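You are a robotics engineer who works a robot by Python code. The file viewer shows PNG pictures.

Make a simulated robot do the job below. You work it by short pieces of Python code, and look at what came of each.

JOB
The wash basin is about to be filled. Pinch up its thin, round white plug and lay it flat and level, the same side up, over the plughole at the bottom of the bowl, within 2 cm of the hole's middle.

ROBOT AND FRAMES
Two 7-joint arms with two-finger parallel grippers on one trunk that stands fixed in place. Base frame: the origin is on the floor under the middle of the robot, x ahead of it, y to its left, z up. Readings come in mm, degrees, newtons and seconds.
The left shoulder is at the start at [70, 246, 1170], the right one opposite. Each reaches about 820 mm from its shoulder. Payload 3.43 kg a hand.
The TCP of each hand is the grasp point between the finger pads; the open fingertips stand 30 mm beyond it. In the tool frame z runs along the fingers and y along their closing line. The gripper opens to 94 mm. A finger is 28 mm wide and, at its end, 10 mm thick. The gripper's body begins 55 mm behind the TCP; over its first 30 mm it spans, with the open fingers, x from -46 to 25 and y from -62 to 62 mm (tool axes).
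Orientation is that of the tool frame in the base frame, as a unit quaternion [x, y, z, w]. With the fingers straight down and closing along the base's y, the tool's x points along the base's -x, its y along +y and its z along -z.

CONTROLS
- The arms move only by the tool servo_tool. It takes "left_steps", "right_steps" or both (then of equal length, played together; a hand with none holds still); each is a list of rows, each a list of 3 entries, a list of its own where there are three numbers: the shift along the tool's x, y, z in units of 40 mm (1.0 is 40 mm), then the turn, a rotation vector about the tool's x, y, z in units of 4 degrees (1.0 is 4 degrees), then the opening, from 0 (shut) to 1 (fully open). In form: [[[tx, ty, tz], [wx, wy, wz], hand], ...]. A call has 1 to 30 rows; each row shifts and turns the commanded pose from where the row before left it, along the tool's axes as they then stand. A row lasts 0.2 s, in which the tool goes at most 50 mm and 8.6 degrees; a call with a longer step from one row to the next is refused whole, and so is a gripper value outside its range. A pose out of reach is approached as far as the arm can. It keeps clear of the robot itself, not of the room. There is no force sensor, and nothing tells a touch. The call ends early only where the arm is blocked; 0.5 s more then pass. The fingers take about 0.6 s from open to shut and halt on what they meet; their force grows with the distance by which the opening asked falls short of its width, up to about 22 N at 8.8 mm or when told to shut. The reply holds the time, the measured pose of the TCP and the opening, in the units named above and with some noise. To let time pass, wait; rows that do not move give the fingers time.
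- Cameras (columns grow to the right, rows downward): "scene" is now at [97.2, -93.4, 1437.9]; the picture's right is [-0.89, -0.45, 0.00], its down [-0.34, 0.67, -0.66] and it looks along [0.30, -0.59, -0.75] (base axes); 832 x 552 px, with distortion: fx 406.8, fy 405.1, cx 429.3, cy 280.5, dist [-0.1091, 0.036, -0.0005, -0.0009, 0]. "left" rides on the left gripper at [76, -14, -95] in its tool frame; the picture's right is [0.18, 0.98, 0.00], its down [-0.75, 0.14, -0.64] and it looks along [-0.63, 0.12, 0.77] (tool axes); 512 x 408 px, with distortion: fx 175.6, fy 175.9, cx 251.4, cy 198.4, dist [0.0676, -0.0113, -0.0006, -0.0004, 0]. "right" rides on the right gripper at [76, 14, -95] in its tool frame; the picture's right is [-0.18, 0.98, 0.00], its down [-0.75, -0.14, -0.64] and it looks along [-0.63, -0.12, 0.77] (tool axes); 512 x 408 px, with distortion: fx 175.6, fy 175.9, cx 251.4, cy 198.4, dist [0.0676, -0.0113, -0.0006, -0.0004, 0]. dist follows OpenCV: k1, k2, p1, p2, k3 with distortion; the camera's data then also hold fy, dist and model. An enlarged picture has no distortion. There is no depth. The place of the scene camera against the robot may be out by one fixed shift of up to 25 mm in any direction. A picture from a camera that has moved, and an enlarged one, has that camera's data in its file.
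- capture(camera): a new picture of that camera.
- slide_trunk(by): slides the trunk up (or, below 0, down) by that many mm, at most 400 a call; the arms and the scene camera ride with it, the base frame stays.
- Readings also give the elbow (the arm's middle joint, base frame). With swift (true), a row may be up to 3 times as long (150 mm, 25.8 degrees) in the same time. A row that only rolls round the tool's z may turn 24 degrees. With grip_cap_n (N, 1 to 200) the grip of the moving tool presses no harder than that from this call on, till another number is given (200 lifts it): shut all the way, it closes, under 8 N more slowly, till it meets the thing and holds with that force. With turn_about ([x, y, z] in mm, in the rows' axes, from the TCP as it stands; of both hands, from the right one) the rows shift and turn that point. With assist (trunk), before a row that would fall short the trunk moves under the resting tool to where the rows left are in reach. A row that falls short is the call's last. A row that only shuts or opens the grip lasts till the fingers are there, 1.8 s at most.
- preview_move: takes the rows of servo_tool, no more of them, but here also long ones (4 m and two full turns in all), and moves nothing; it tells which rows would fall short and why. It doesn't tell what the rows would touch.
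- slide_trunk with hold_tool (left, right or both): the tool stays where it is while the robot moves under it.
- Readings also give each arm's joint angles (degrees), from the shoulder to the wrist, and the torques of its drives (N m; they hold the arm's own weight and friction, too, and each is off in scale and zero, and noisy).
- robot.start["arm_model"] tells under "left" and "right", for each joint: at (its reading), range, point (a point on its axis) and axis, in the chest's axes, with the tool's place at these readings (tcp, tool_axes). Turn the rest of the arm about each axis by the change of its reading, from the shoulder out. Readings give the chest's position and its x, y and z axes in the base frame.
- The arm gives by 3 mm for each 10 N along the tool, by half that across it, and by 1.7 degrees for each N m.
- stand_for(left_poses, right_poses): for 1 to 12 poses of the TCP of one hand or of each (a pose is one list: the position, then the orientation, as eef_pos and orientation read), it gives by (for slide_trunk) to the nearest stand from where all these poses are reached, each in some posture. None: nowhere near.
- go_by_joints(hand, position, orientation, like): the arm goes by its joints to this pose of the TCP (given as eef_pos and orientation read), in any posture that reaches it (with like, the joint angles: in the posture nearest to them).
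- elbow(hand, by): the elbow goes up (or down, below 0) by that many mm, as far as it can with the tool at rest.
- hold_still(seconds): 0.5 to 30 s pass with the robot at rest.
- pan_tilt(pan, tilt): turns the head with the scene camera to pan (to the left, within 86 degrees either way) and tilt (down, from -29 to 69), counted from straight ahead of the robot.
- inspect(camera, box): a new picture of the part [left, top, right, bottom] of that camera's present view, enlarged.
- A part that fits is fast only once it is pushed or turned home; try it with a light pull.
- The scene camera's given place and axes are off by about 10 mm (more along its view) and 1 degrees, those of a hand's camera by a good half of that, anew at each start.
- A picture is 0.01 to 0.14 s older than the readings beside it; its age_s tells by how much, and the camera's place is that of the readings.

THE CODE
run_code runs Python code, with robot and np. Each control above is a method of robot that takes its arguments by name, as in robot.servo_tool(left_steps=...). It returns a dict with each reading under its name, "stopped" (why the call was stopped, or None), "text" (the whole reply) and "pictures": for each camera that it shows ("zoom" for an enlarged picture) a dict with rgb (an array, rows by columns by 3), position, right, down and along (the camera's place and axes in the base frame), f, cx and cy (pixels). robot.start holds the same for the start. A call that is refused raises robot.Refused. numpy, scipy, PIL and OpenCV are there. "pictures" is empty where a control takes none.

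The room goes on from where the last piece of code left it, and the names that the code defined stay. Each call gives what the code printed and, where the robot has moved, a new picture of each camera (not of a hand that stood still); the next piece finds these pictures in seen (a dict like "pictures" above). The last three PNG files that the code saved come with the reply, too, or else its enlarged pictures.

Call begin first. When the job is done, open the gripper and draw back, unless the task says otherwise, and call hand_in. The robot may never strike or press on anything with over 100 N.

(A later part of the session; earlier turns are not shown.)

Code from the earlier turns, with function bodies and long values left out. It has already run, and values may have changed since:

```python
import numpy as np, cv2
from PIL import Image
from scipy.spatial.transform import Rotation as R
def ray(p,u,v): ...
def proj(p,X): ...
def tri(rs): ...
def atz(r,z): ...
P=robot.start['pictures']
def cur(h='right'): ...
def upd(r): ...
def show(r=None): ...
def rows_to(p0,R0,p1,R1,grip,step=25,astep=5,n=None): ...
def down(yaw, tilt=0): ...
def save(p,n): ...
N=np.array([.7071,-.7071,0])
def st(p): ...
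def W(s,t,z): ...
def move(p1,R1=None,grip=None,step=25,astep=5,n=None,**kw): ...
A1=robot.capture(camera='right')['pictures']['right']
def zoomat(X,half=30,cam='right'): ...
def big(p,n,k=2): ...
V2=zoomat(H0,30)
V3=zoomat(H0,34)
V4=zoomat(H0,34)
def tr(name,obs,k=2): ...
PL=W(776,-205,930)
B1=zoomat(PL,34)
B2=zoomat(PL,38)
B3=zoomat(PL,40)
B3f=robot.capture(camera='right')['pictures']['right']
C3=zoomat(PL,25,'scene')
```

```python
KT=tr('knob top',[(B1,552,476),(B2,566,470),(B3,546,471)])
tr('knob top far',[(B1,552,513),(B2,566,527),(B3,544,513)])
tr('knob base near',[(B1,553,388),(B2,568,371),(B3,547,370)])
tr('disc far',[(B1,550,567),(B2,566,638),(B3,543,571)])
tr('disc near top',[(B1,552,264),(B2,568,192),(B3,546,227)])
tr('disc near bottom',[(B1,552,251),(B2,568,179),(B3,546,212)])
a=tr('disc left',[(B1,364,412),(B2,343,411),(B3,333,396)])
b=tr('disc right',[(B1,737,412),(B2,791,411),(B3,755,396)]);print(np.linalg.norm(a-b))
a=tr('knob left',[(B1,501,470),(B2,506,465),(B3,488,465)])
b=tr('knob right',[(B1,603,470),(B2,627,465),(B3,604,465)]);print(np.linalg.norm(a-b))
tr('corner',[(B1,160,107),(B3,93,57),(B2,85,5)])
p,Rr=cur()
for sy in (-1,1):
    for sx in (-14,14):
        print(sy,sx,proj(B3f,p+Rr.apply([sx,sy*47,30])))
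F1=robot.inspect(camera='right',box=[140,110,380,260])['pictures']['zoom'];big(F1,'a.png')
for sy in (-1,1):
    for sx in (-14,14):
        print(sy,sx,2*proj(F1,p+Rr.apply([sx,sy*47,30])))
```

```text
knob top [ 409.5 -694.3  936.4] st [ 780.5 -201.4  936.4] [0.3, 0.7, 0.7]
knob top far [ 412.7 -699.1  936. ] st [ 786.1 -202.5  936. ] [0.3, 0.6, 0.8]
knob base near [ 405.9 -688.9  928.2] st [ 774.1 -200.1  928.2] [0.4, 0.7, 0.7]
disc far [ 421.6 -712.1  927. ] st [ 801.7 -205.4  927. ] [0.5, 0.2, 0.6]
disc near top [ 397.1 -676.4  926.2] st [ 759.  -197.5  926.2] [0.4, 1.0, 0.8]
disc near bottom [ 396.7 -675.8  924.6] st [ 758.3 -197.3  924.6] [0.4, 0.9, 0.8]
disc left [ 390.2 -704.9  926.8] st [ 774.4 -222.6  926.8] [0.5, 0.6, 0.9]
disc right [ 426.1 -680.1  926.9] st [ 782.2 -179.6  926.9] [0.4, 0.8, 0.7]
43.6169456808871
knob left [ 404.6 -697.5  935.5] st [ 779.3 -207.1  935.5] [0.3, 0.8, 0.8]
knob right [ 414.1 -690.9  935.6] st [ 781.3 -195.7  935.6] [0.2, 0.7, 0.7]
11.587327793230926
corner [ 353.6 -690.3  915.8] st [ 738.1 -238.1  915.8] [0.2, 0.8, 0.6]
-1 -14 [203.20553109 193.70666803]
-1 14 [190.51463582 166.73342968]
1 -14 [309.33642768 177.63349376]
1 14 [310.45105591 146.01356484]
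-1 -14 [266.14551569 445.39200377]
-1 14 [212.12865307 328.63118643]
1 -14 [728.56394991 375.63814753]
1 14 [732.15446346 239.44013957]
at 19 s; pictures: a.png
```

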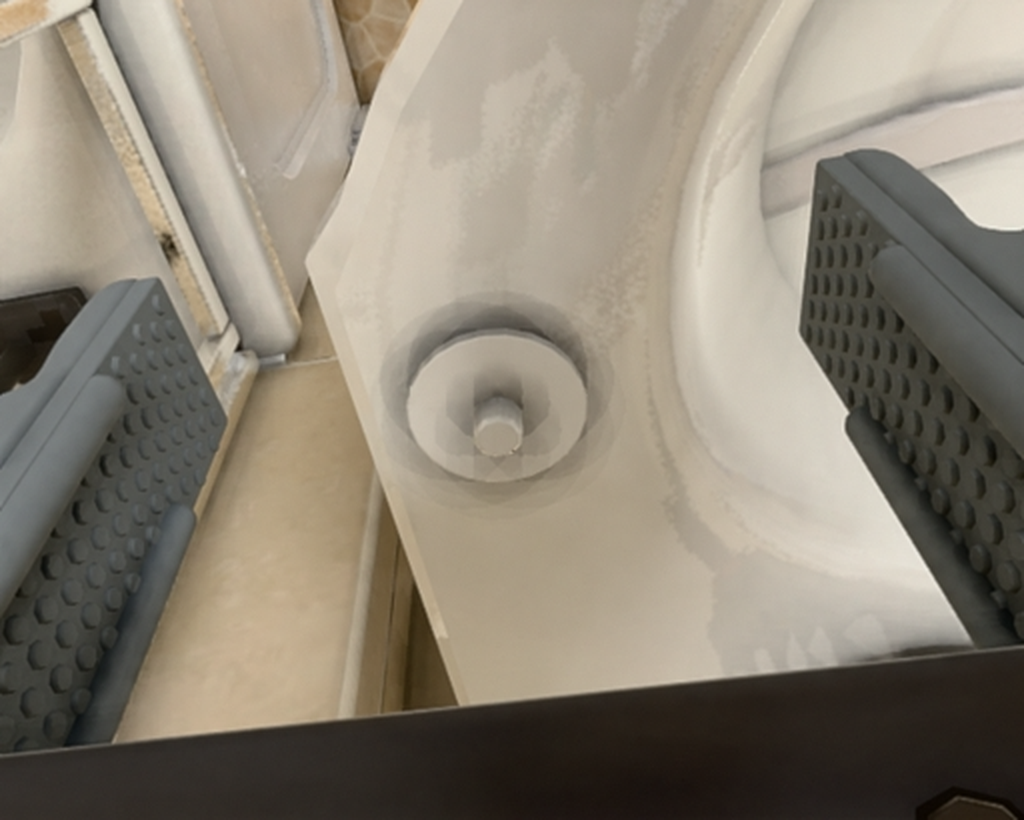

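```python
p,Rr=cur()
for (u,v,y) in [(160,279,-47),(227,425,-47),(817,163,47),(799,333,47)]:
    o,d=ray(F1,u/2,v/2);o=Rr.inv().apply(o-p);d=Rr.inv().apply(d)
    print(np.round(o,1),np.round(o+d*(y-o[1])/d[1],1))
FL=robot.inspect(camera='left',box=[130,110,370,260])['pictures']['zoom'];big(FL,'a.png')
pl,Rl=cur('left')
for sy in (-1,1):
    for sx in (-14,14):
        print(sy,sx,2*proj(FL,pl+Rl.apply([sx,sy*47,30])))
CAL=[]
def calview(name=None,half=45):
    upd(robot.hold_still(seconds=0.7))
    z=zoomat(W(790,-202,925),half);f=robot.capture(camera='right')['pictures']['right']
    CAL.append((cur(),z,f))
    if name: big(z,name)
move(W(745,-200,1010))
move(W(765,-235,1010),down(-5));calview('b.png')
move(W(765,-175,1010),down(-90));calview('c.png')
show()
```

```text
[ 75.6  14.5 -95.4] [ 28.9 -47.   20.5]
[ 75.6  14.5 -95.4] [ -0.2 -47.   19. ]
[ 75.6  14.5 -95.4] [39.1 47.  -5.8]
[ 75.6  14.5 -95.4] [16.2 47.  -5.1]
-1 -14 [255.55195059 375.90272194]
-1 14 [250.74769367 239.04758826]
1 -14 [720.84891918 446.74885902]
1 14 [774.48053545 329.53609367]
at [ 386.4 -668.1 1010. ] st [ 745.6 -199.2 1010. ] err [1.  0.1 0. ] ang 0.11 grip 94.0 elbow [ 457.   -98.1 1340.2]
at [ 374.3 -706.1 1010.7] st [ 764.  -234.6 1010.7] err [-0.5  1.   0.7] ang 0.37 grip 94.0 elbow [ 470.  -143.2 1326.9]
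at [ 416.9 -666.4 1008.3] st [ 766.  -176.4 1008.3] err [-0.3 -1.7 -1.7] ang 0.16 grip 94.0 elbow [ 470.   -74.7 1317.8]
stopped None
clock 27.4
right_eef_pos [416.9, -666.5, 1008.4]
right_orientation [0.708, 0.706, 0.0, 0.0]
right_grip_width 94.0
right_joint angles [129.1, 23.4, -54.2, 70.2, 53.9, -76.8, 44.7]
right_joint torques [14.52, -8.3, -4.31, -7.12, -0.03, -0.1, -0.01]
right_elbow [279.5, -385.2, 1317.8]
chest position [0.5, 1.2, 1171.0]
at 27 s; pictures: scene, right, a.png, b.png, c.png
```

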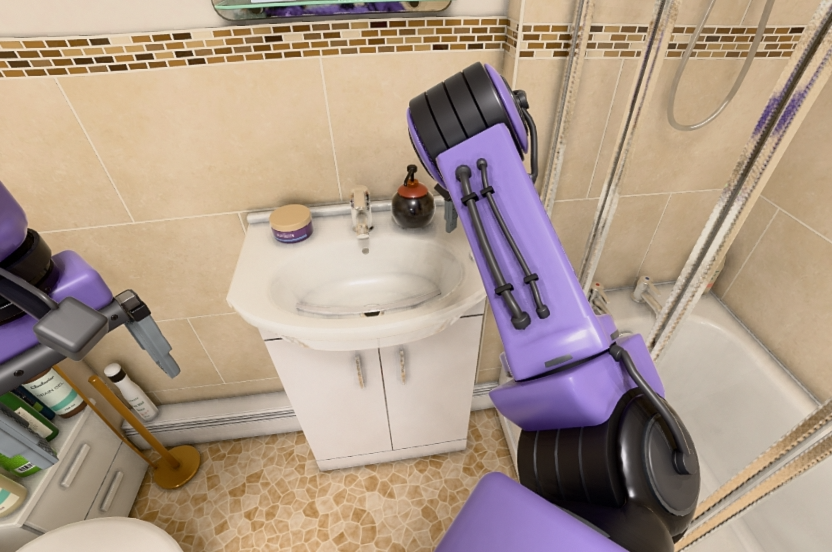

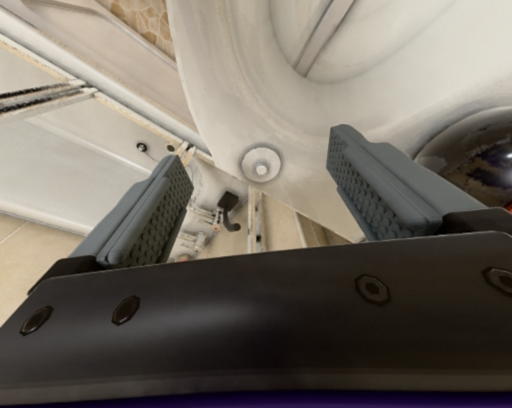

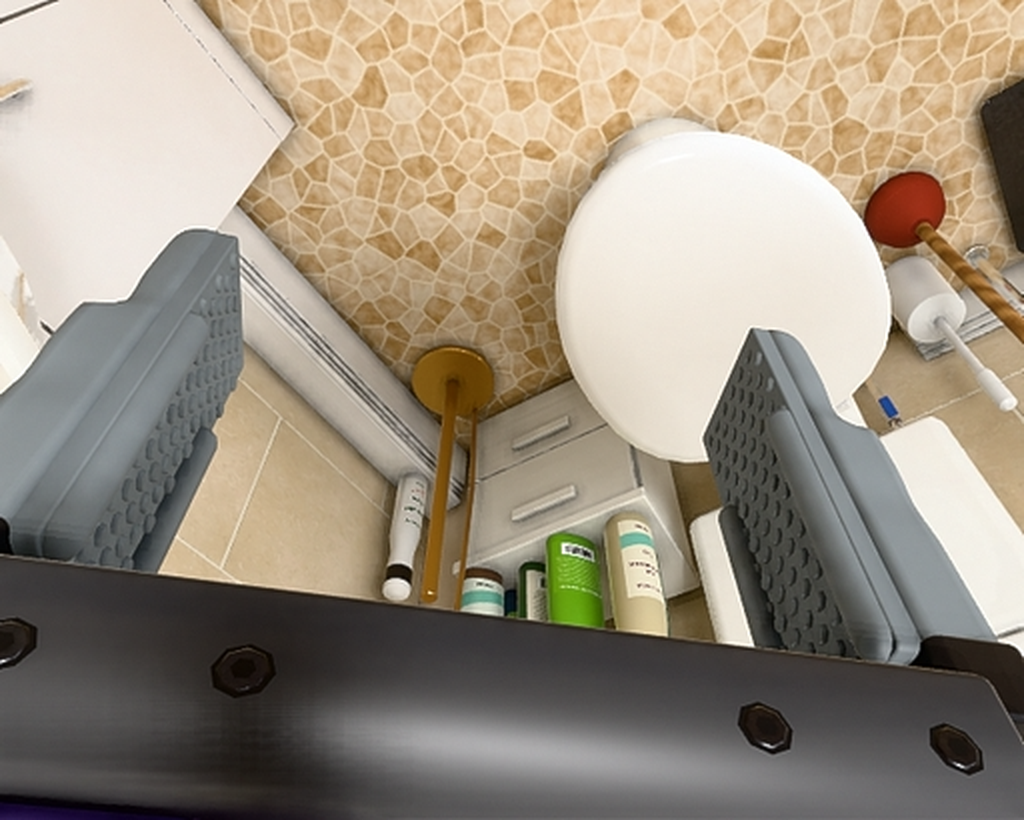

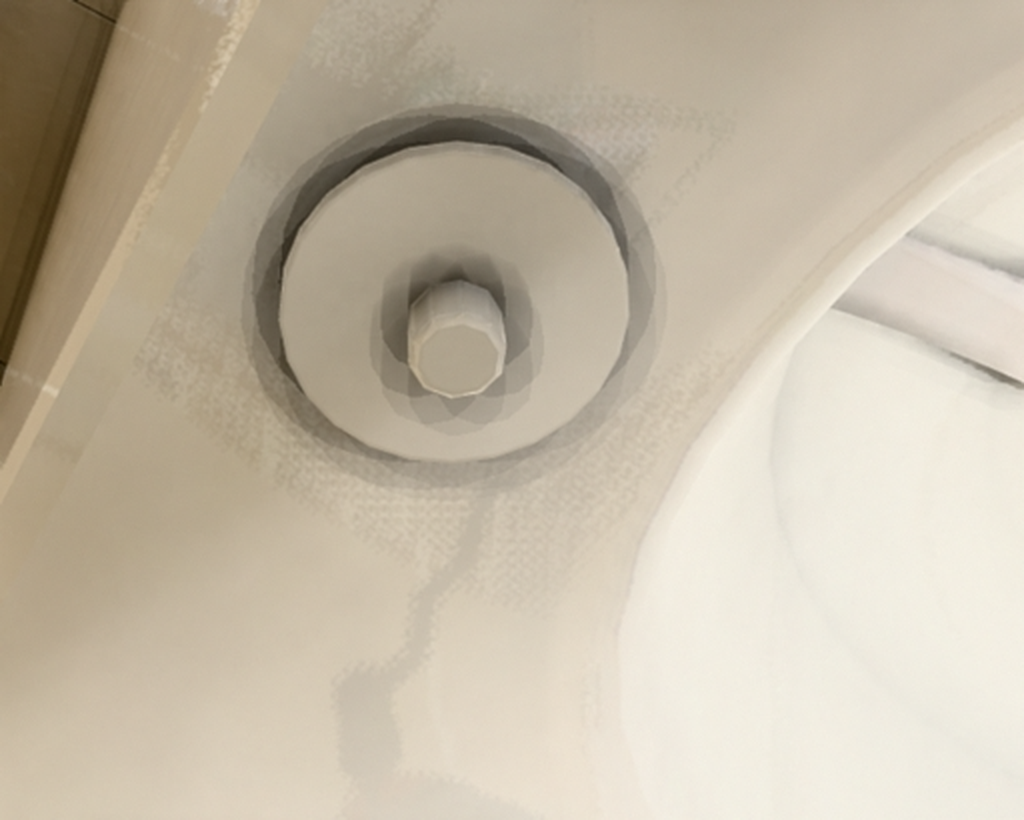

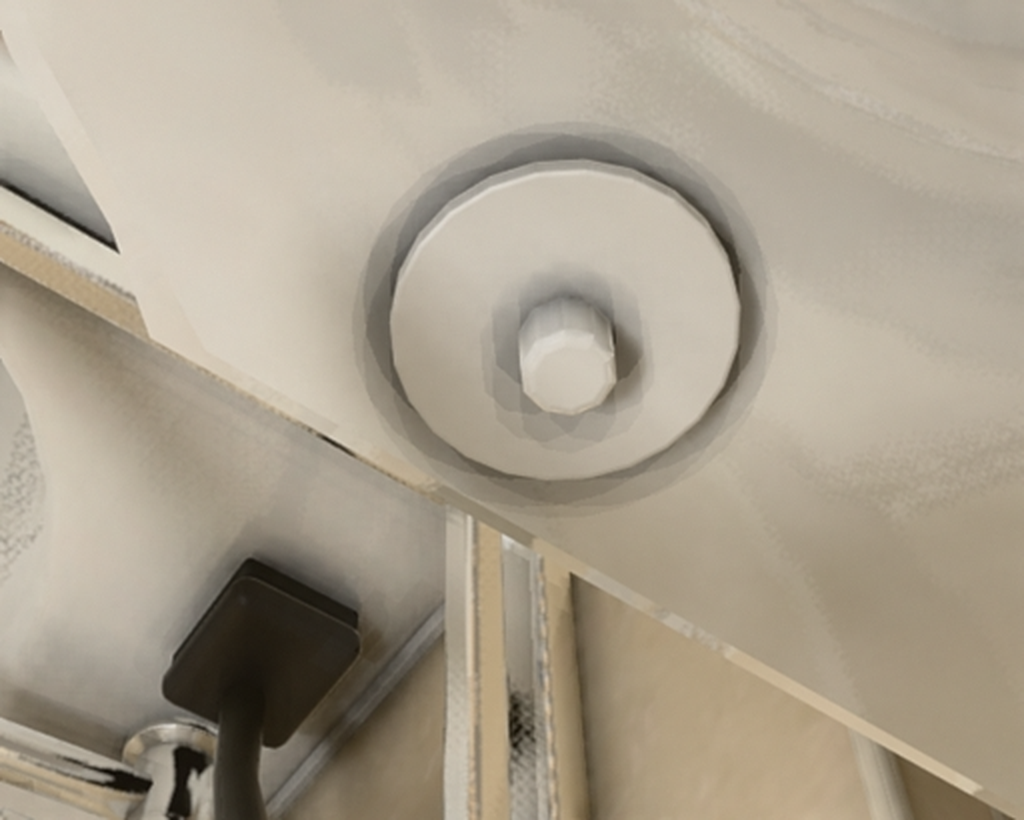

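```python
move(W(735,-195,1010),down(-45,25));calview('a.png')
move(W(755,-200,1010),down(-45,0))
Rroll=R.from_rotvec(N*np.radians(-20))*down(-45)
print('fingers dir',st(Rroll.apply([0,0,1])*100))
```

```text
at [ 382.4 -656.7 1010.7] st [ 734.7 -194.  1010.7] err [0.6 0.9 0.7] ang 0.07 grip 94.0 elbow [ 409.2 -109.  1393. ]
at [ 392.6 -675.  1011. ] st [ 754.9 -199.7 1011. ] err [0.2 0.3 1. ] ang 0.33 grip 94.0 elbow [ 467.1 -103.1 1332.8]
fingers dir [ -0.  -34.2 -94. ]
at 33 s; pictures: scene, right, a.png
```

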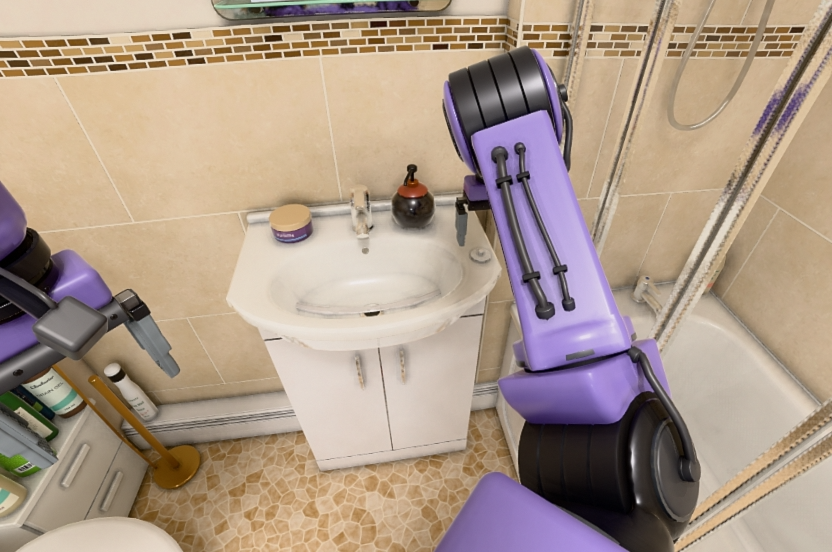

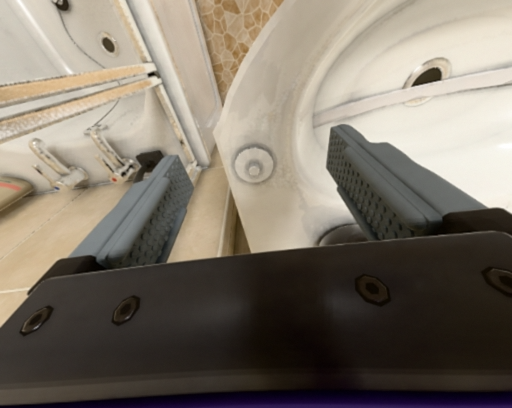

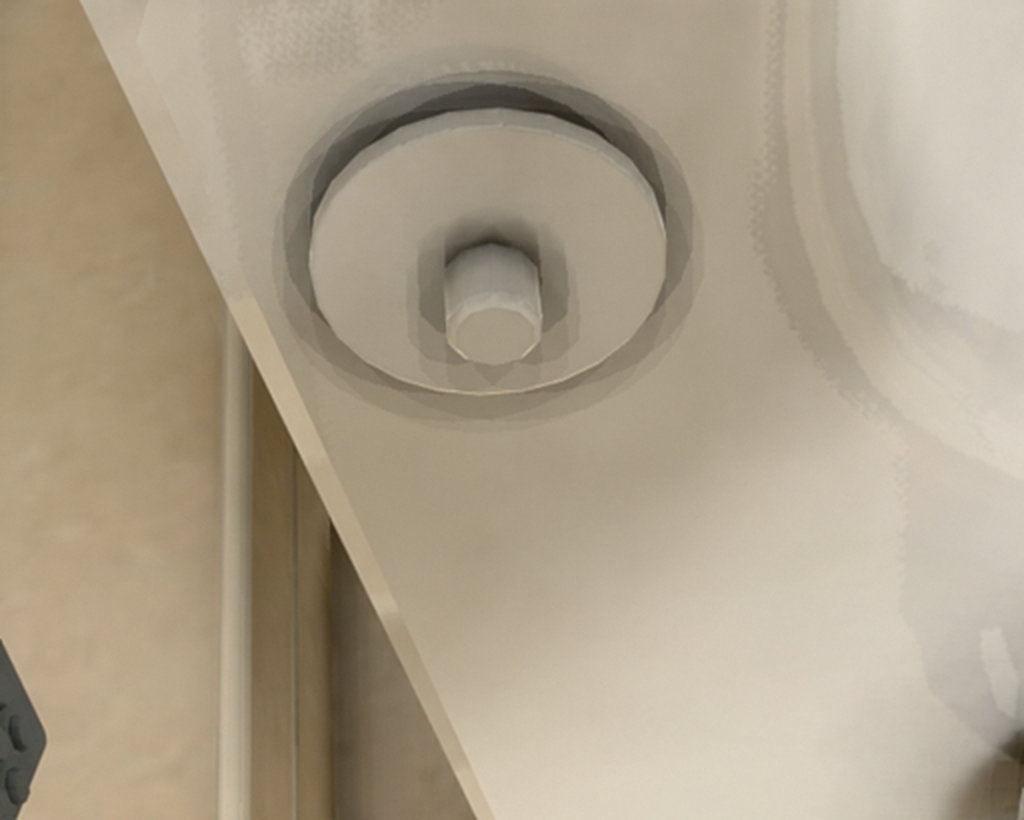

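```python
move(W(765,-165,1015),Rroll);calview('a.png')
move(W(765,-200,1010),down(-45,0))
from scipy.optimize import least_squares
def corr(p,x):
    # x[:3] shift in camera axes (right,down,along), x[3:6] rotvec deg in camera axes
    M=np.array([p['right'],p['down'],p['along']],float).T
    U,_,Vt=np.linalg.svd(M);M=U@Vt
    M2=M@R.from_rotvec(np.radians(x[3:6])).as_matrix()
    q=dict(p);q['position']=np.array(p['position'])+M@x[:3];q['right'],q['down'],q['along']=M2.T
    return q
Mt=Rr.inv().apply(np.array([F1['right'],F1['down'],F1['along']])).T
print(Mt)
tipobs=[(160,279,[14,-47,30]),(227,425,[-14,-47,30]),(817,163,[14,47,30]),(799,333,[-14,47,30])]
def res_tip(x):
    q=corr(F1,x);return np.concatenate([2*proj(q,p+Rr.apply(X))-[u,v] for u,v,X in tipobs])
s=least_squares(lambda x:np.r_[res_tip(x),x[3:]*3],np.zeros(6));print(s.x,s.fun,Mt@s.x[:3])
```

```text
at [ 423.8 -658.2 1014.5] st [ 765.1 -165.7 1014.5] err [-0.5 -0.6 -0.5] ang 0.35 grip 94.0 elbow [ 458.7  -20.  1304.8]
at [ 400.3 -681.3 1010.9] st [ 764.8 -198.7 1010.9] err [0.8 1.1 0.9] ang 0.24 grip 94.0 elbow [ 469.7 -102.8 1327.3]
[[-0.18454778 -0.75416077 -0.6303427 ]
 [ 0.98282215 -0.14013355 -0.11999838]
 [ 0.00210385 -0.64158663  0.76702942]]
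[-3.47994176  1.48095055 28.01630798 -0.51946668  0.72438188  0.16012482] [-1.70560857 -1.42756686  3.92804304  0.92295446 -0.62447976 -3.51715101
 -1.06868843  4.79966818 -1.55840005  2.17314564  0.48037446] [-18.13453438  -6.98960628  20.5318532 ]
at 37 s; pictures: scene, right, a.png
```

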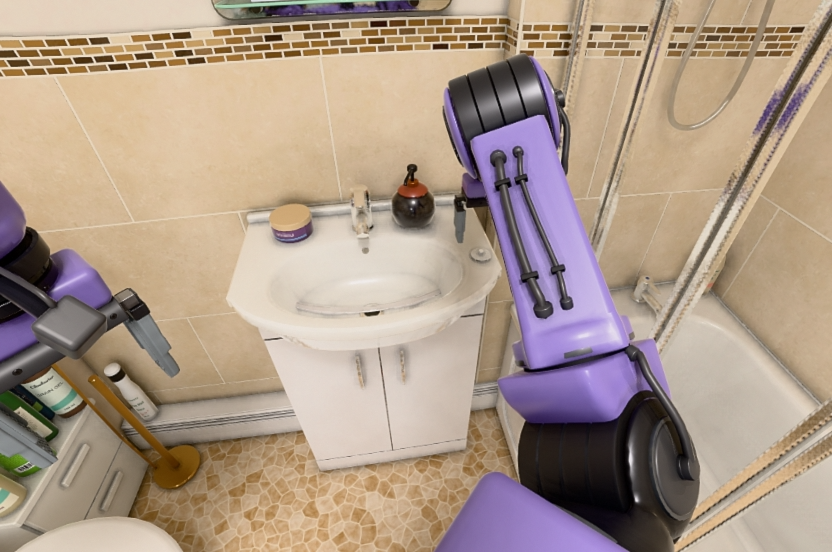

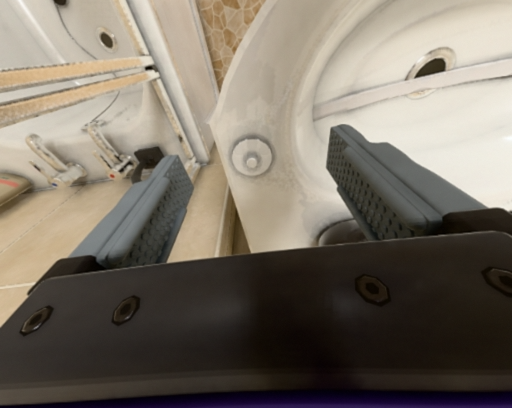

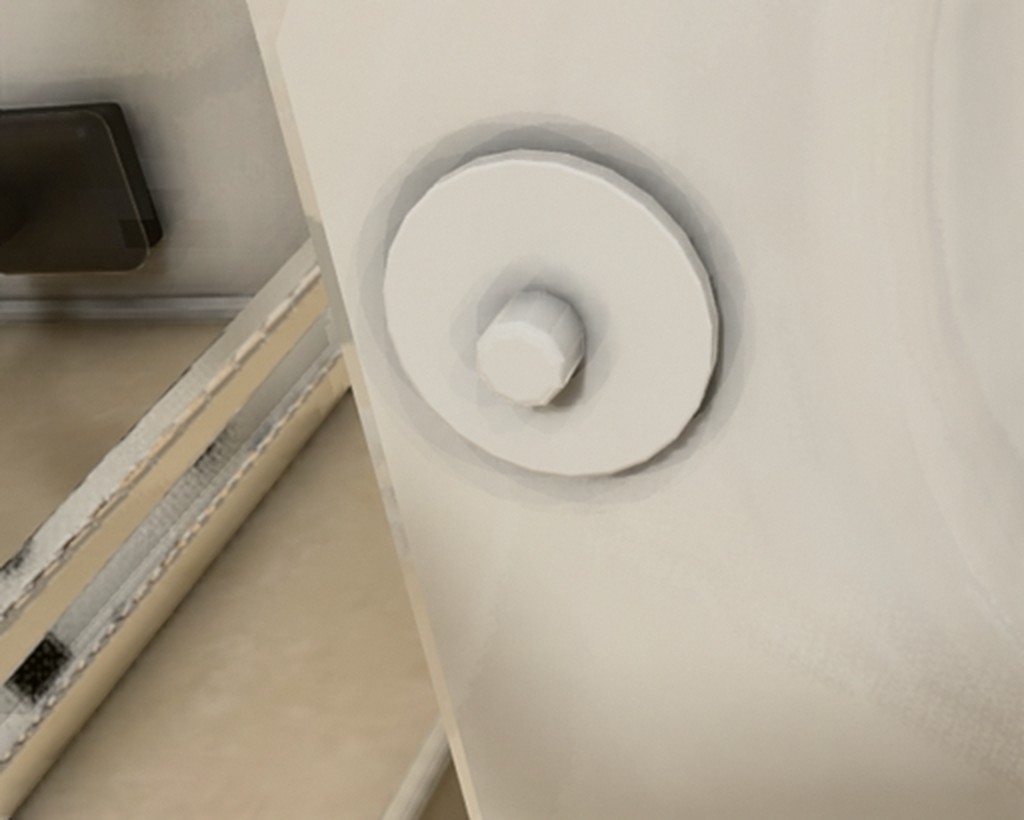

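```python
pF,RF=p.copy(),Rr
kobs=[(B1,552,477),(B2,566,471),(B3,546,472),(CAL[0][1],457,362),(CAL[1][1],568,379),(CAL[2][1],494,336),(CAL[3][1],520,370)]
def res_k(x,X):
    out=[]
    for q,u,v in kobs:
        o,d=ray(corr(q,x),(u+.5)/2-.5,(v+.5)/2-.5);e=(X-o)-((X-o)@d)*d;out.append(e)
    return np.concatenate(out)
s1=least_squares(lambda y:np.r_[res_k(y[:6],y[6:]),y[3:6]*0.6],np.r_[np.zeros(6),KT])
print('knob only',np.round(s1.x[:6],2),st(s1.x[6:]),np.round(np.linalg.norm(s1.fun[:21].reshape(-1,3),axis=1),2))
s2=least_squares(lambda y:np.r_[res_k(y[:6],y[6:])/0.5,res_tip(y[:6])/4,y[3:6]/0.7],np.r_[np.zeros(6),KT])
print('both',np.round(s2.x[:6],2),st(s2.x[6:]),np.round(np.linalg.norm(s2.fun[:21].reshape(-1,3),axis=1)*.5,2),np.round(res_tip(s2.x[:6]),1))
XC=s2.x[:6]
def trc(name,obs,k=2):
    return tr(name,[(corr(p,XC),u,v) for p,u,v in obs],k)
KT=trc('knob top',kobs)
trc('knob base near',[(B1,553,388),(B2,568,371),(B3,547,370)])
trc('disc far',[(B1,550,567),(B2,566,638),(B3,543,571)])
trc('disc near top',[(B1,552,264),(B2,568,192),(B3,546,227)])
trc('disc near bottom',[(B1,552,251),(B2,568,179),(B3,546,212)])
trc('corner',[(B1,160,107),(B3,93,57),(B2,85,5)])
trc('ring front',[(V2,645,138),(V3,636,172),(V4,615,219)])
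trc('ring back',[(V2,645,615),(V3,632,585),(V4,600,522)])
trc('notch R',[(V2,688,388),(V3,680,395),(V4,645,390)])
trc('notch L',[(V2,540,420),(V3,535,422),(V4,525,408)])
trc('strip back',[(V2,650,540),(V3,645,524),(V4,620,480)])
print('scene knob ray',st(atz(ray(C3,402,214),KT[2])))
```

```text
knob only [ 1.52  6.11 24.96  0.42 -0.42 -0.87] [ 800.1 -205.6  919.4] [0.35 0.52 0.26 0.4  0.31 0.09 0.14]
both [-2.49  2.42 27.69 -0.18  0.44 -0.15] [ 799.8 -206.2  917.9] [0.6  0.7  1.   0.79 0.72 0.82 0.29] [-1.6 -3.7  3.2 -1.1 -3.6 -3.1 -3.3  5.4]
knob top [ 419.7 -711.3  917.9] st [ 799.8 -206.2  917.9] [0.6, 0.7, 1.0, 0.8, 0.7, 0.8, 0.3]
knob base near [ 416.4 -706.1  908.9] st [ 793.7 -204.8  908.9] [0.6, 0.5, 1.0]
disc far [ 432.3 -729.1  907.8] st [ 821.3 -209.9  907.8] [0.9, 0.1, 0.9]
disc near top [ 407.6 -693.6  906.8] st [ 778.6 -202.3  906.8] [0.5, 0.8, 1.1]
disc near bottom [ 407.2 -693.   905.2] st [ 777.9 -202.1  905.2] [0.6, 0.8, 1.1]
corner [ 364.2 -707.8  896.4] st [ 758.  -242.9  896.4] [0.6, 1.1, 0.5]
ring front [ 571.  -505.3  778. ] st [761.1  46.5 778. ] [1.3, 0.9, 0.5]
ring back [ 606.8 -551.5  776.2] st [819.   39.1 776.2] [1.0, 0.5, 1.0]
notch R [ 592.9 -524.2  782.5] st [789.9  48.6 782.5] [1.0, 0.3, 0.9]
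notch L [ 578.7 -538.8  781.8] st [790.2  28.2 781.8] [0.6, 0.6, 0.2]
strip back [ 601.3 -541.9  779.9] st [808.4  42.  779.9] [0.3, 0.5, 0.3]
scene knob ray [ 808.8 -212.5  917.9]
at 37 s; pictures: none, as the robot has not moved
```

```python
print(robot.stand_for(right_poses=[list(W(800,-206,940))+list(down(-45).as_quat()),list(W(800,42,815))+list(down(-45).as_quat()),list(W(800,42,1000))+list(down(-45).as_quat())])['text'])
move(W(720,-100,1020));move(W(690,40,1010))
upd(robot.hold_still(seconds=0.7))
def zc(X,half=30):
    p=corr(robot.capture(camera='right')['pictures']['right'],XC)
    u,v=proj(p,X);H,Wd=p['rgb'].shape[:2];hw=half*Wd/H
    b=[int(round(u-hw)),int(round(v-half)),int(round(u+hw)),int(round(v+half))]
    sh=[max(0,-b[0])-max(0,b[2]-Wd),max(0,-b[1])-max(0,b[3]-H)]
    b=[b[0]+sh[0],b[1]+sh[1],b[2]+sh[0],b[3]+sh[1]]
    return robot.inspect(camera='right',box=b)['pictures']['zoom']
H0=W(790,42,778)
D1=zc(H0,34);big(D1,'a.png')
move(W(800,40,1010));upd(robot.hold_still(seconds=0.7))
D2=zc(H0,40);big(D2,'b.png')
E2=zc(W(900,40,960),70);big(E2,'c.png')
```

```text
by: None
at [ 436.9 -580.  1019.5] st [ 719.  -101.2 1019.5] err [-1.5 -0.2 -0.5] ang 0.16 grip 94.0 elbow [ 425.   -41.2 1361.9]
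at [ 516.  -459.9 1011.2] st [ 690.1   39.7 1011.2] err [-0.2 -0.3  1.2] ang 0.39 grip 94.0 elbow [ 391.3   21.8 1354.6]
at [ 593.7 -536.1 1010.2] st [ 798.9   40.7 1010.2] err [-0.3  1.3  0.2] ang 0.0 grip 94.0 elbow [ 473.3  -11.1 1265.8]
at 43 s; pictures: scene, right, a.png, b.png, c.png
```

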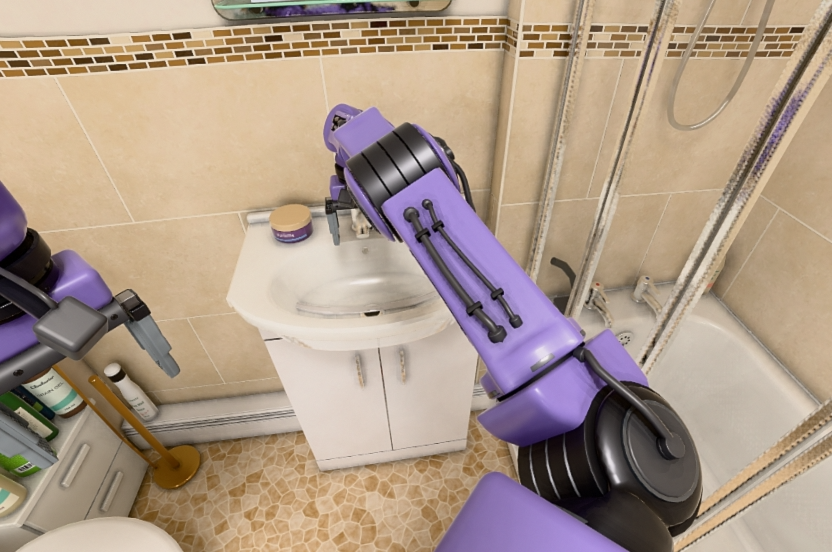

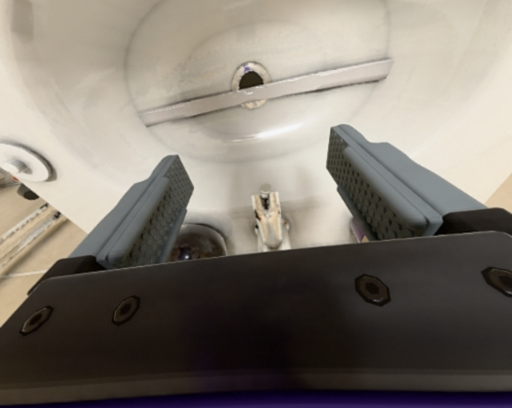

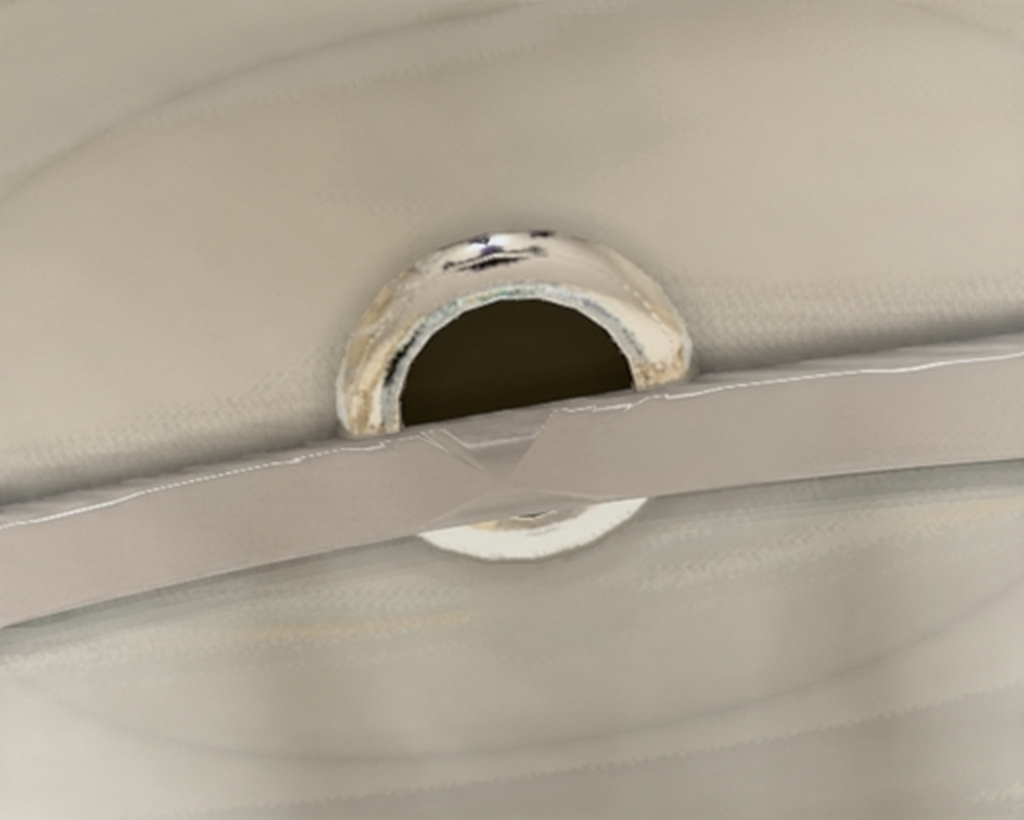

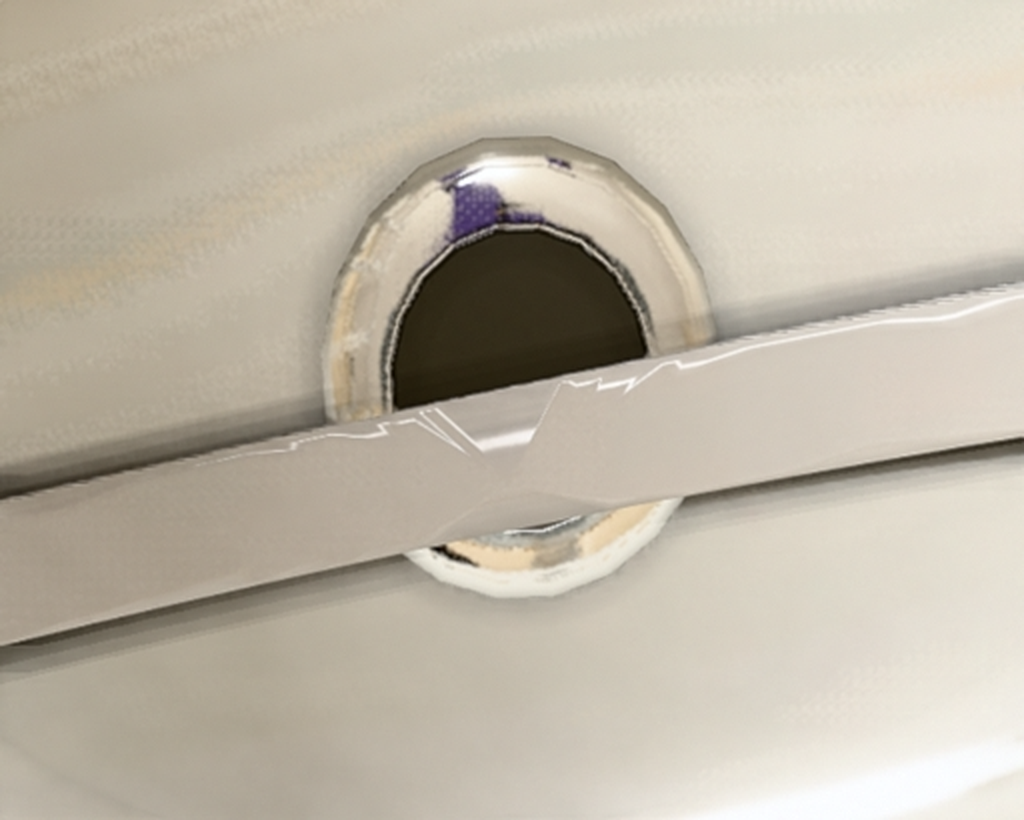

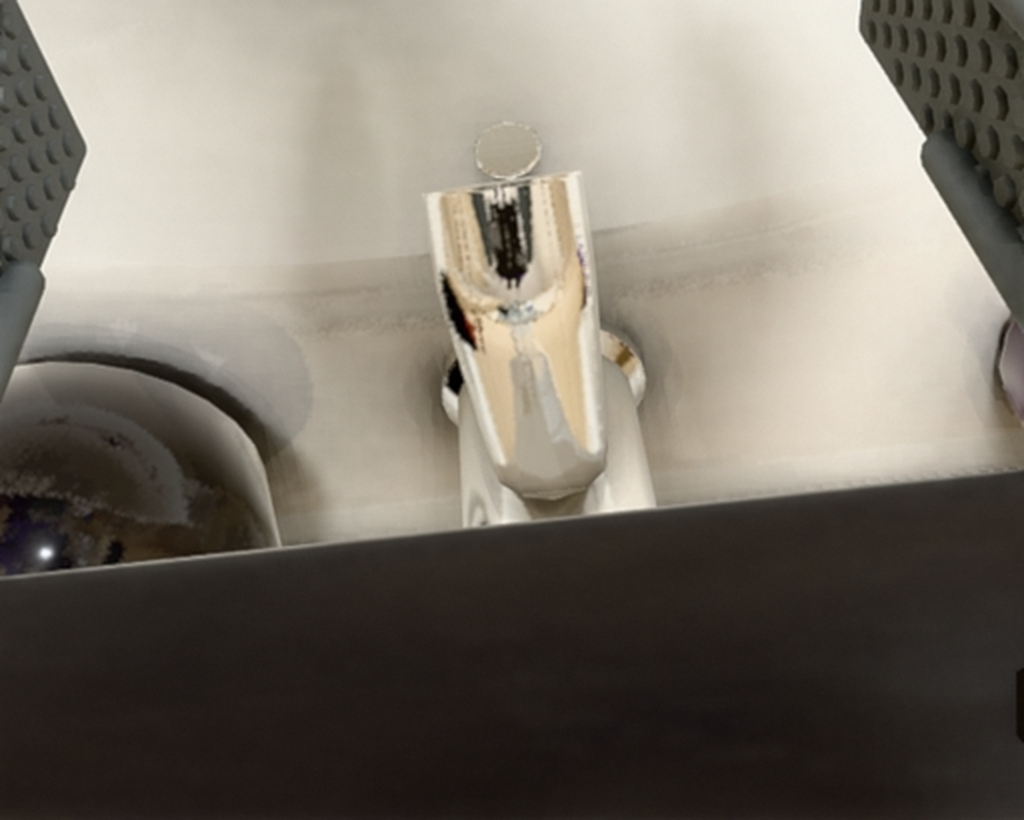

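```python
move(W(780,40,1080));upd(robot.hold_still(seconds=0.7))
E3=zc(W(900,40,960),70);big(E3,'a.png')
trc('ring front',[(D1,515,232),(D2,520,137)])
trc('ring back',[(D1,520,561),(D2,520,598)])
trc('dark front',[(D1,520,299),(D2,520,230)])
trc('notch R',[(D1,555,411),(D2,563,383)])
trc('notch L',[(D1,418,434),(D2,418,412)])
trc('strip back',[(D1,535,513),(D2,540,526)])
for tilt in (0,5,10,15,20,25):
    Rt=down(-45,tilt)
    a=list(W(800,-206,910)-Rt.apply([0,0,30]))+list(Rt.as_quat())
    b=list(W(797,42,790)-Rt.apply([0,0,30]))+list(Rt.as_quat())
    c=list(W(770,42,960)-Rt.apply([0,0,30]))+list(Rt.as_quat())
    print(tilt,[robot.stand_for(right_poses=x)['text'] for x in ([a],[b],[b,c],[a,b,c])])
```

```text
at [ 581.7 -522.3 1079.6] st [ 780.6   42.  1079.6] err [ 1.9  1.  -0.4] ang 0.16 grip 94.0 elbow [ 450.6  -15.1 1313.7]
ring front [ 571.1 -503.7  783. ] st [759.9  47.7 783. ] [1.2, 1.2]
ring back [ 604.7 -549.6  781.9] st [816.2  39.  781.9] [0.4, 0.4]
dark front [ 577.2 -511.6  784. ] st [769.9  46.4 784. ] [0.7, 0.7]
notch R [ 592.5 -522.9  785. ] st [788.7  49.2 785. ] [0.6, 0.6]
notch L [ 577.1 -537.8  785.5] st [788.4  27.8 785.5] [0.9, 0.9]
strip back [ 600.8 -539.6  784.2] st [806.4  43.3 784.2] [0.2, 0.2]
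0 ['by: 0.0', 'by: None', 'by: None', 'by: None']
5 ['by: 0.0', 'by: -100.0', 'by: -100.0', 'by: -100.0']
10 ['by: 0.0', 'by: -100.0', 'by: -100.0', 'by: 0.0']
15 ['by: 0.0', 'by: -100.0', 'by: -100.0', 'by: -100.0']
20 ['by: 0.0', 'by: -100.0', 'by: -100.0', 'by: -100.0']
25 ['by: 0.0', 'by: -200.0', 'by: -100.0', 'by: -100.0']
at 45 s; pictures: scene, right, a.png
```

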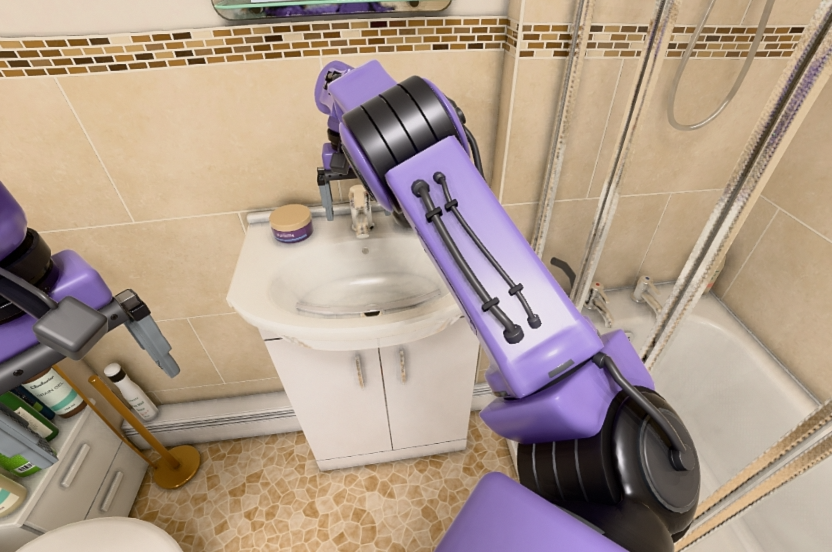

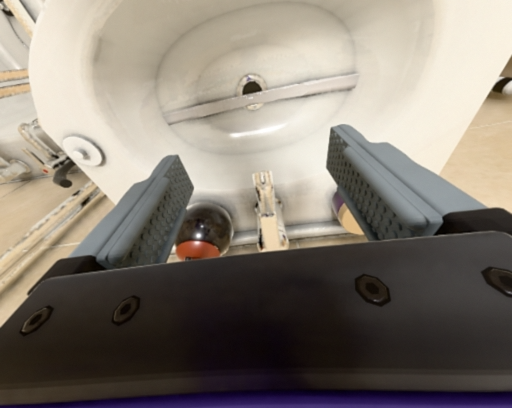

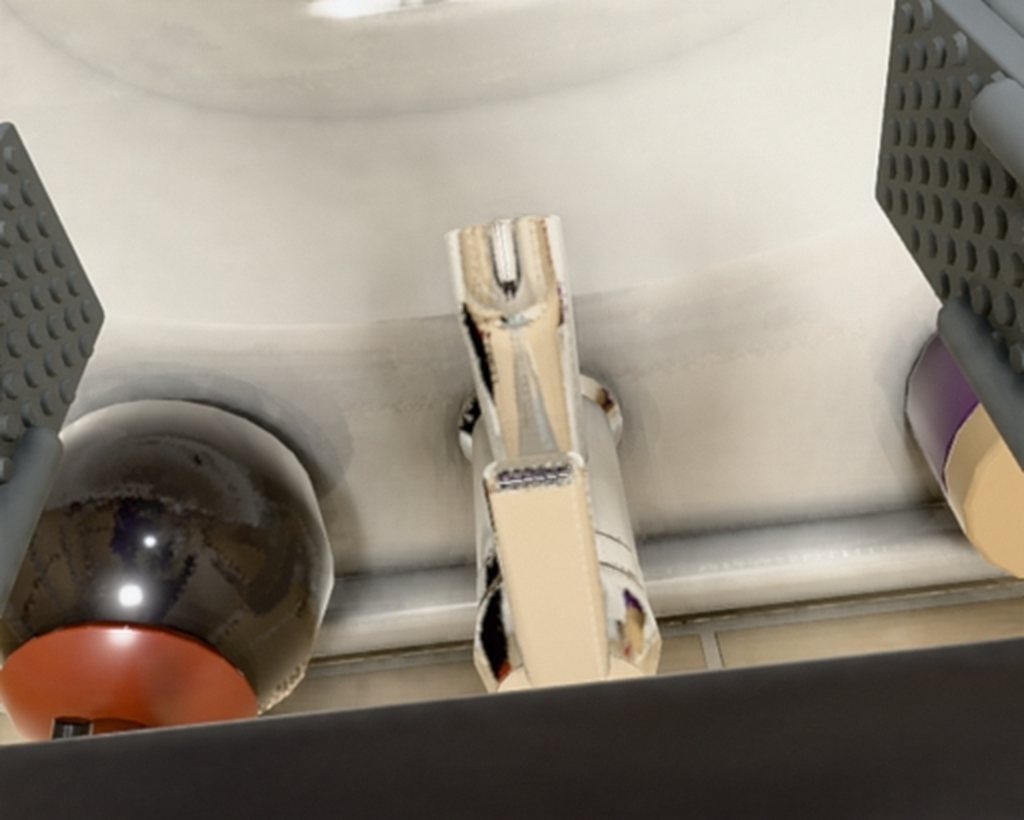

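```python
trc('spout L',[(E2,425,194),(E3,445,231)])
trc('spout R',[(E2,582,171),(E3,561,215)])
trc('spout top',[(E2,517,312),(E3,517,318)])
# lever tip from the scene picture and E3
sc=robot.inspect(camera='scene',box=[320,160,420,260])['pictures']['zoom'];save(sc,'a.png')
for z in (980,1000,1010,1020,1040): print('lever at z',z,st(atz(ray(corr(E3,XC),535/2,460/2),z)))
def circ(q,pts,z):
    X=np.array([atz(ray(corr(q,XC),(u+.5)/2-.5,(v+.5)/2-.5),z) for u,v in pts])
    A=np.c_[2*X[:,:2],np.ones(len(X))];c=np.linalg.lstsq(A,(X[:,:2]**2).sum(1),rcond=None)[0]
    rad=np.sqrt(c[2]+c[0]**2+c[1]**2)
    print('centre',st(np.array([c[0],c[1],z])),'r',round(rad,1),np.round(np.linalg.norm(X[:,:2]-c[:2],axis=1)-rad,1));return np.array([c[0],c[1],z])
circ(D2,[(520,137),(615,163),(700,268),(716,335),(660,530),(520,598),(430,573),(324,395),(335,295),(415,172)],782.5)
circ(D1,[(515,232),(610,250),(680,315),(693,360),(620,528),(520,561),(440,546),(335,400),(360,320),(420,258)],782.5)
circ(V2,[(645,138),(750,165),(830,265),(848,335),(790,540),(645,615),(550,592),(440,400),(460,280),(540,175)],782.5)
# front of the bowl
f=corr(seen['right'],XC)
print(robot.start['arm_model']['right']['range'])
```

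```text
spout L [ 622.5 -578.2  954.2] st [849.   31.3 954.2] [0.4, 0.4]
spout R [ 642.3 -561.2  951.8] st [851.   57.3 951.8] [0.1, 0.1]
spout top [ 644.8 -582.7  965. ] st [868.   43.9 965. ] [0.3, 0.3]
lever at z 980 [899.1  43.5 980. ]
lever at z 1000 [ 879.1   44.4 1000. ]
lever at z 1010 [ 869.1   44.8 1010. ]
lever at z 1020 [ 859.1   45.2 1020. ]
lever at z 1040 [ 839.1   46.1 1040. ]
centre [788.   43.9 782.5] r 28.5 [-0.   0.1  0.1 -0.1 -0.1  0.   0.1  0.1 -0.2  0.1]
centre [787.8  42.8 782.5] r 28.2 [-0.4 -0.   0.3 -0.2  0.2  0.1 -0.4  0.2 -0.   0.2]
centre [788.8  43.6 782.5] r 28.5 [ 0.   0.1 -0.2 -0.2  0.3  0.1 -0.1 -0.2  0.   0.2]
[[-66.0, 170.0], [-23.0, 147.0], [-147.0, 147.0], [2.0, 144.0], [-164.0, 164.0], [-164.0, 164.0], [-172.0, 172.0]]
at 45 s; pictures: a.png
```

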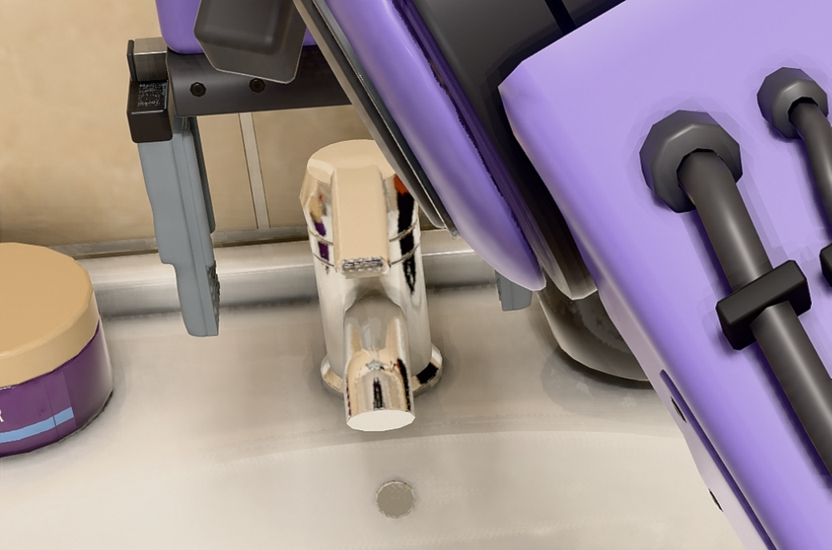

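```python
from PIL import ImageDraw
HC=W(788.2,43.4,782.5)
move(W(600,0,1150),down(45));upd(robot.hold_still(seconds=0.5))
p,Rr=cur()
zz=zoomat(p+Rr.apply([20,0,-80]),90,'scene')
im=Image.fromarray(zz['rgb']);d=ImageDraw.Draw(im)
for X,c in [([76,14,-95],'red'),([58,7,-74],'yellow'),([14,47,30],'lime'),([-14,47,30],'lime'),([14,-47,30],'lime'),([-14,-47,30],'lime'),([110,14,-95],'cyan'),([-46,0,-55],'blue'),([-46,0,-150],'blue')]:
    u,v=proj(zz,p+Rr.apply(X));d.ellipse([u-3,v-3,u+3,v+3],fill=c)
im.save('a.png')
```

```text
at [ 422.2 -423.5 1149.4] st [ 5.9800e+02 -9.0000e-01  1.1494e+03] err [-2.1  0.8 -0.6] ang 0.41 grip 94.0 elbow [ 286.3  -56.9 1446.4]
at 50 s; pictures: scene, right, a.png
```

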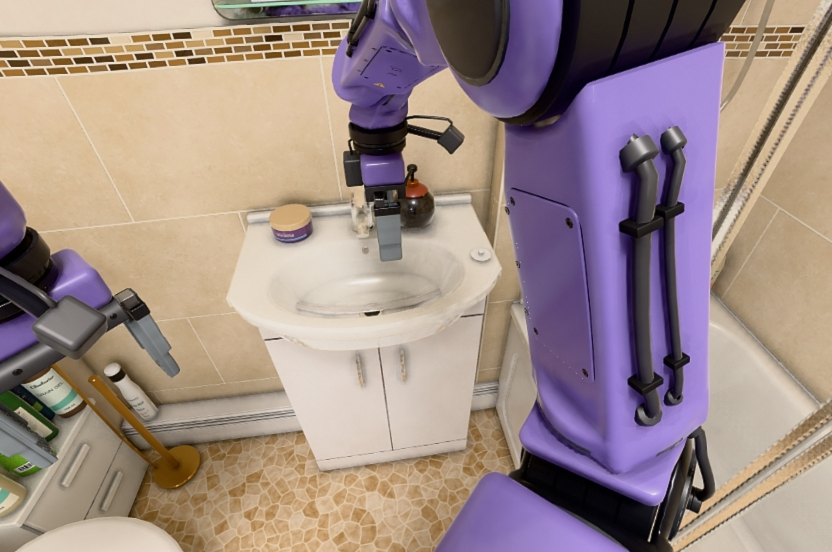

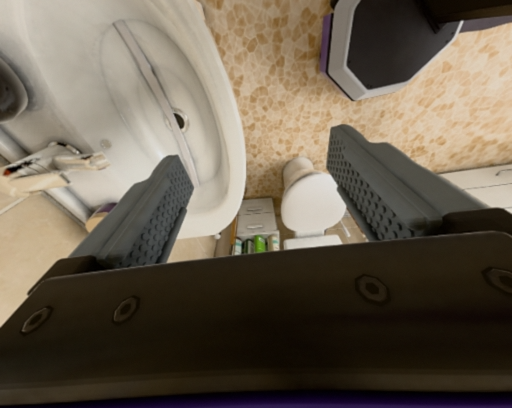

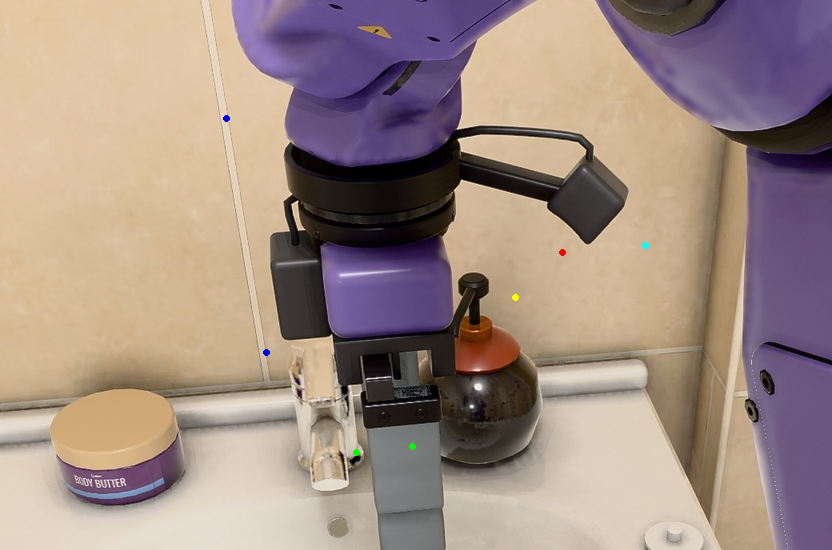

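```python
move(W(620,0,1160),down(-45,9))
r=upd(robot.slide_trunk(by=-130));show()
RT=down(-45,9)
def tcp_for(tip,Rt=None,xo=0):
    Rt=Rt or RT
    return np.array(tip)-Rt.apply([xo,0,30])
p0,R0=cur()
way=[tcp_for(W(800,-206,970)),tcp_for(W(800,-206,911)),tcp_for(W(790,-206,980)),tcp_for(W(750,43,980)),tcp_for(W(770,43,900)),tcp_for(W(795,43,785))]
rows=[];pp,RR=p0,R0
for w in way:
    rows+=rows_to(pp,RR,w,RT,1,step=60,astep=10);pp,RR=w,RT
print(len(rows),robot.preview_move(right_steps=rows)['text'])
```

```text
at [ 439.9 -439.3 1160.5] st [6.2170e+02 4.0000e-01 1.1605e+03] err [ 1.5 -0.9  0.5] ang 0.29 grip 94.0 elbow [ 264.3   17.7 1418.6]
stopped None
clock 56.2
right_eef_pos [440.3, -439.3, 1030.5]
right_orientation [0.381, 0.922, -0.028, 0.071]
right_grip_width 94.0
right_joint angles [156.9, -18.1, -45.7, 105.1, 52.5, -75.7, 15.2]
right_joint torques [12.42, -2.09, -4.73, -7.63, -0.06, 0.13, -0.03]
right_elbow [201.4, -175.9, 1293.2]
chest position [0.1, -0.6, 1041.7]
17 every row is in reach
at 56 s; pictures: scene, right, left
```

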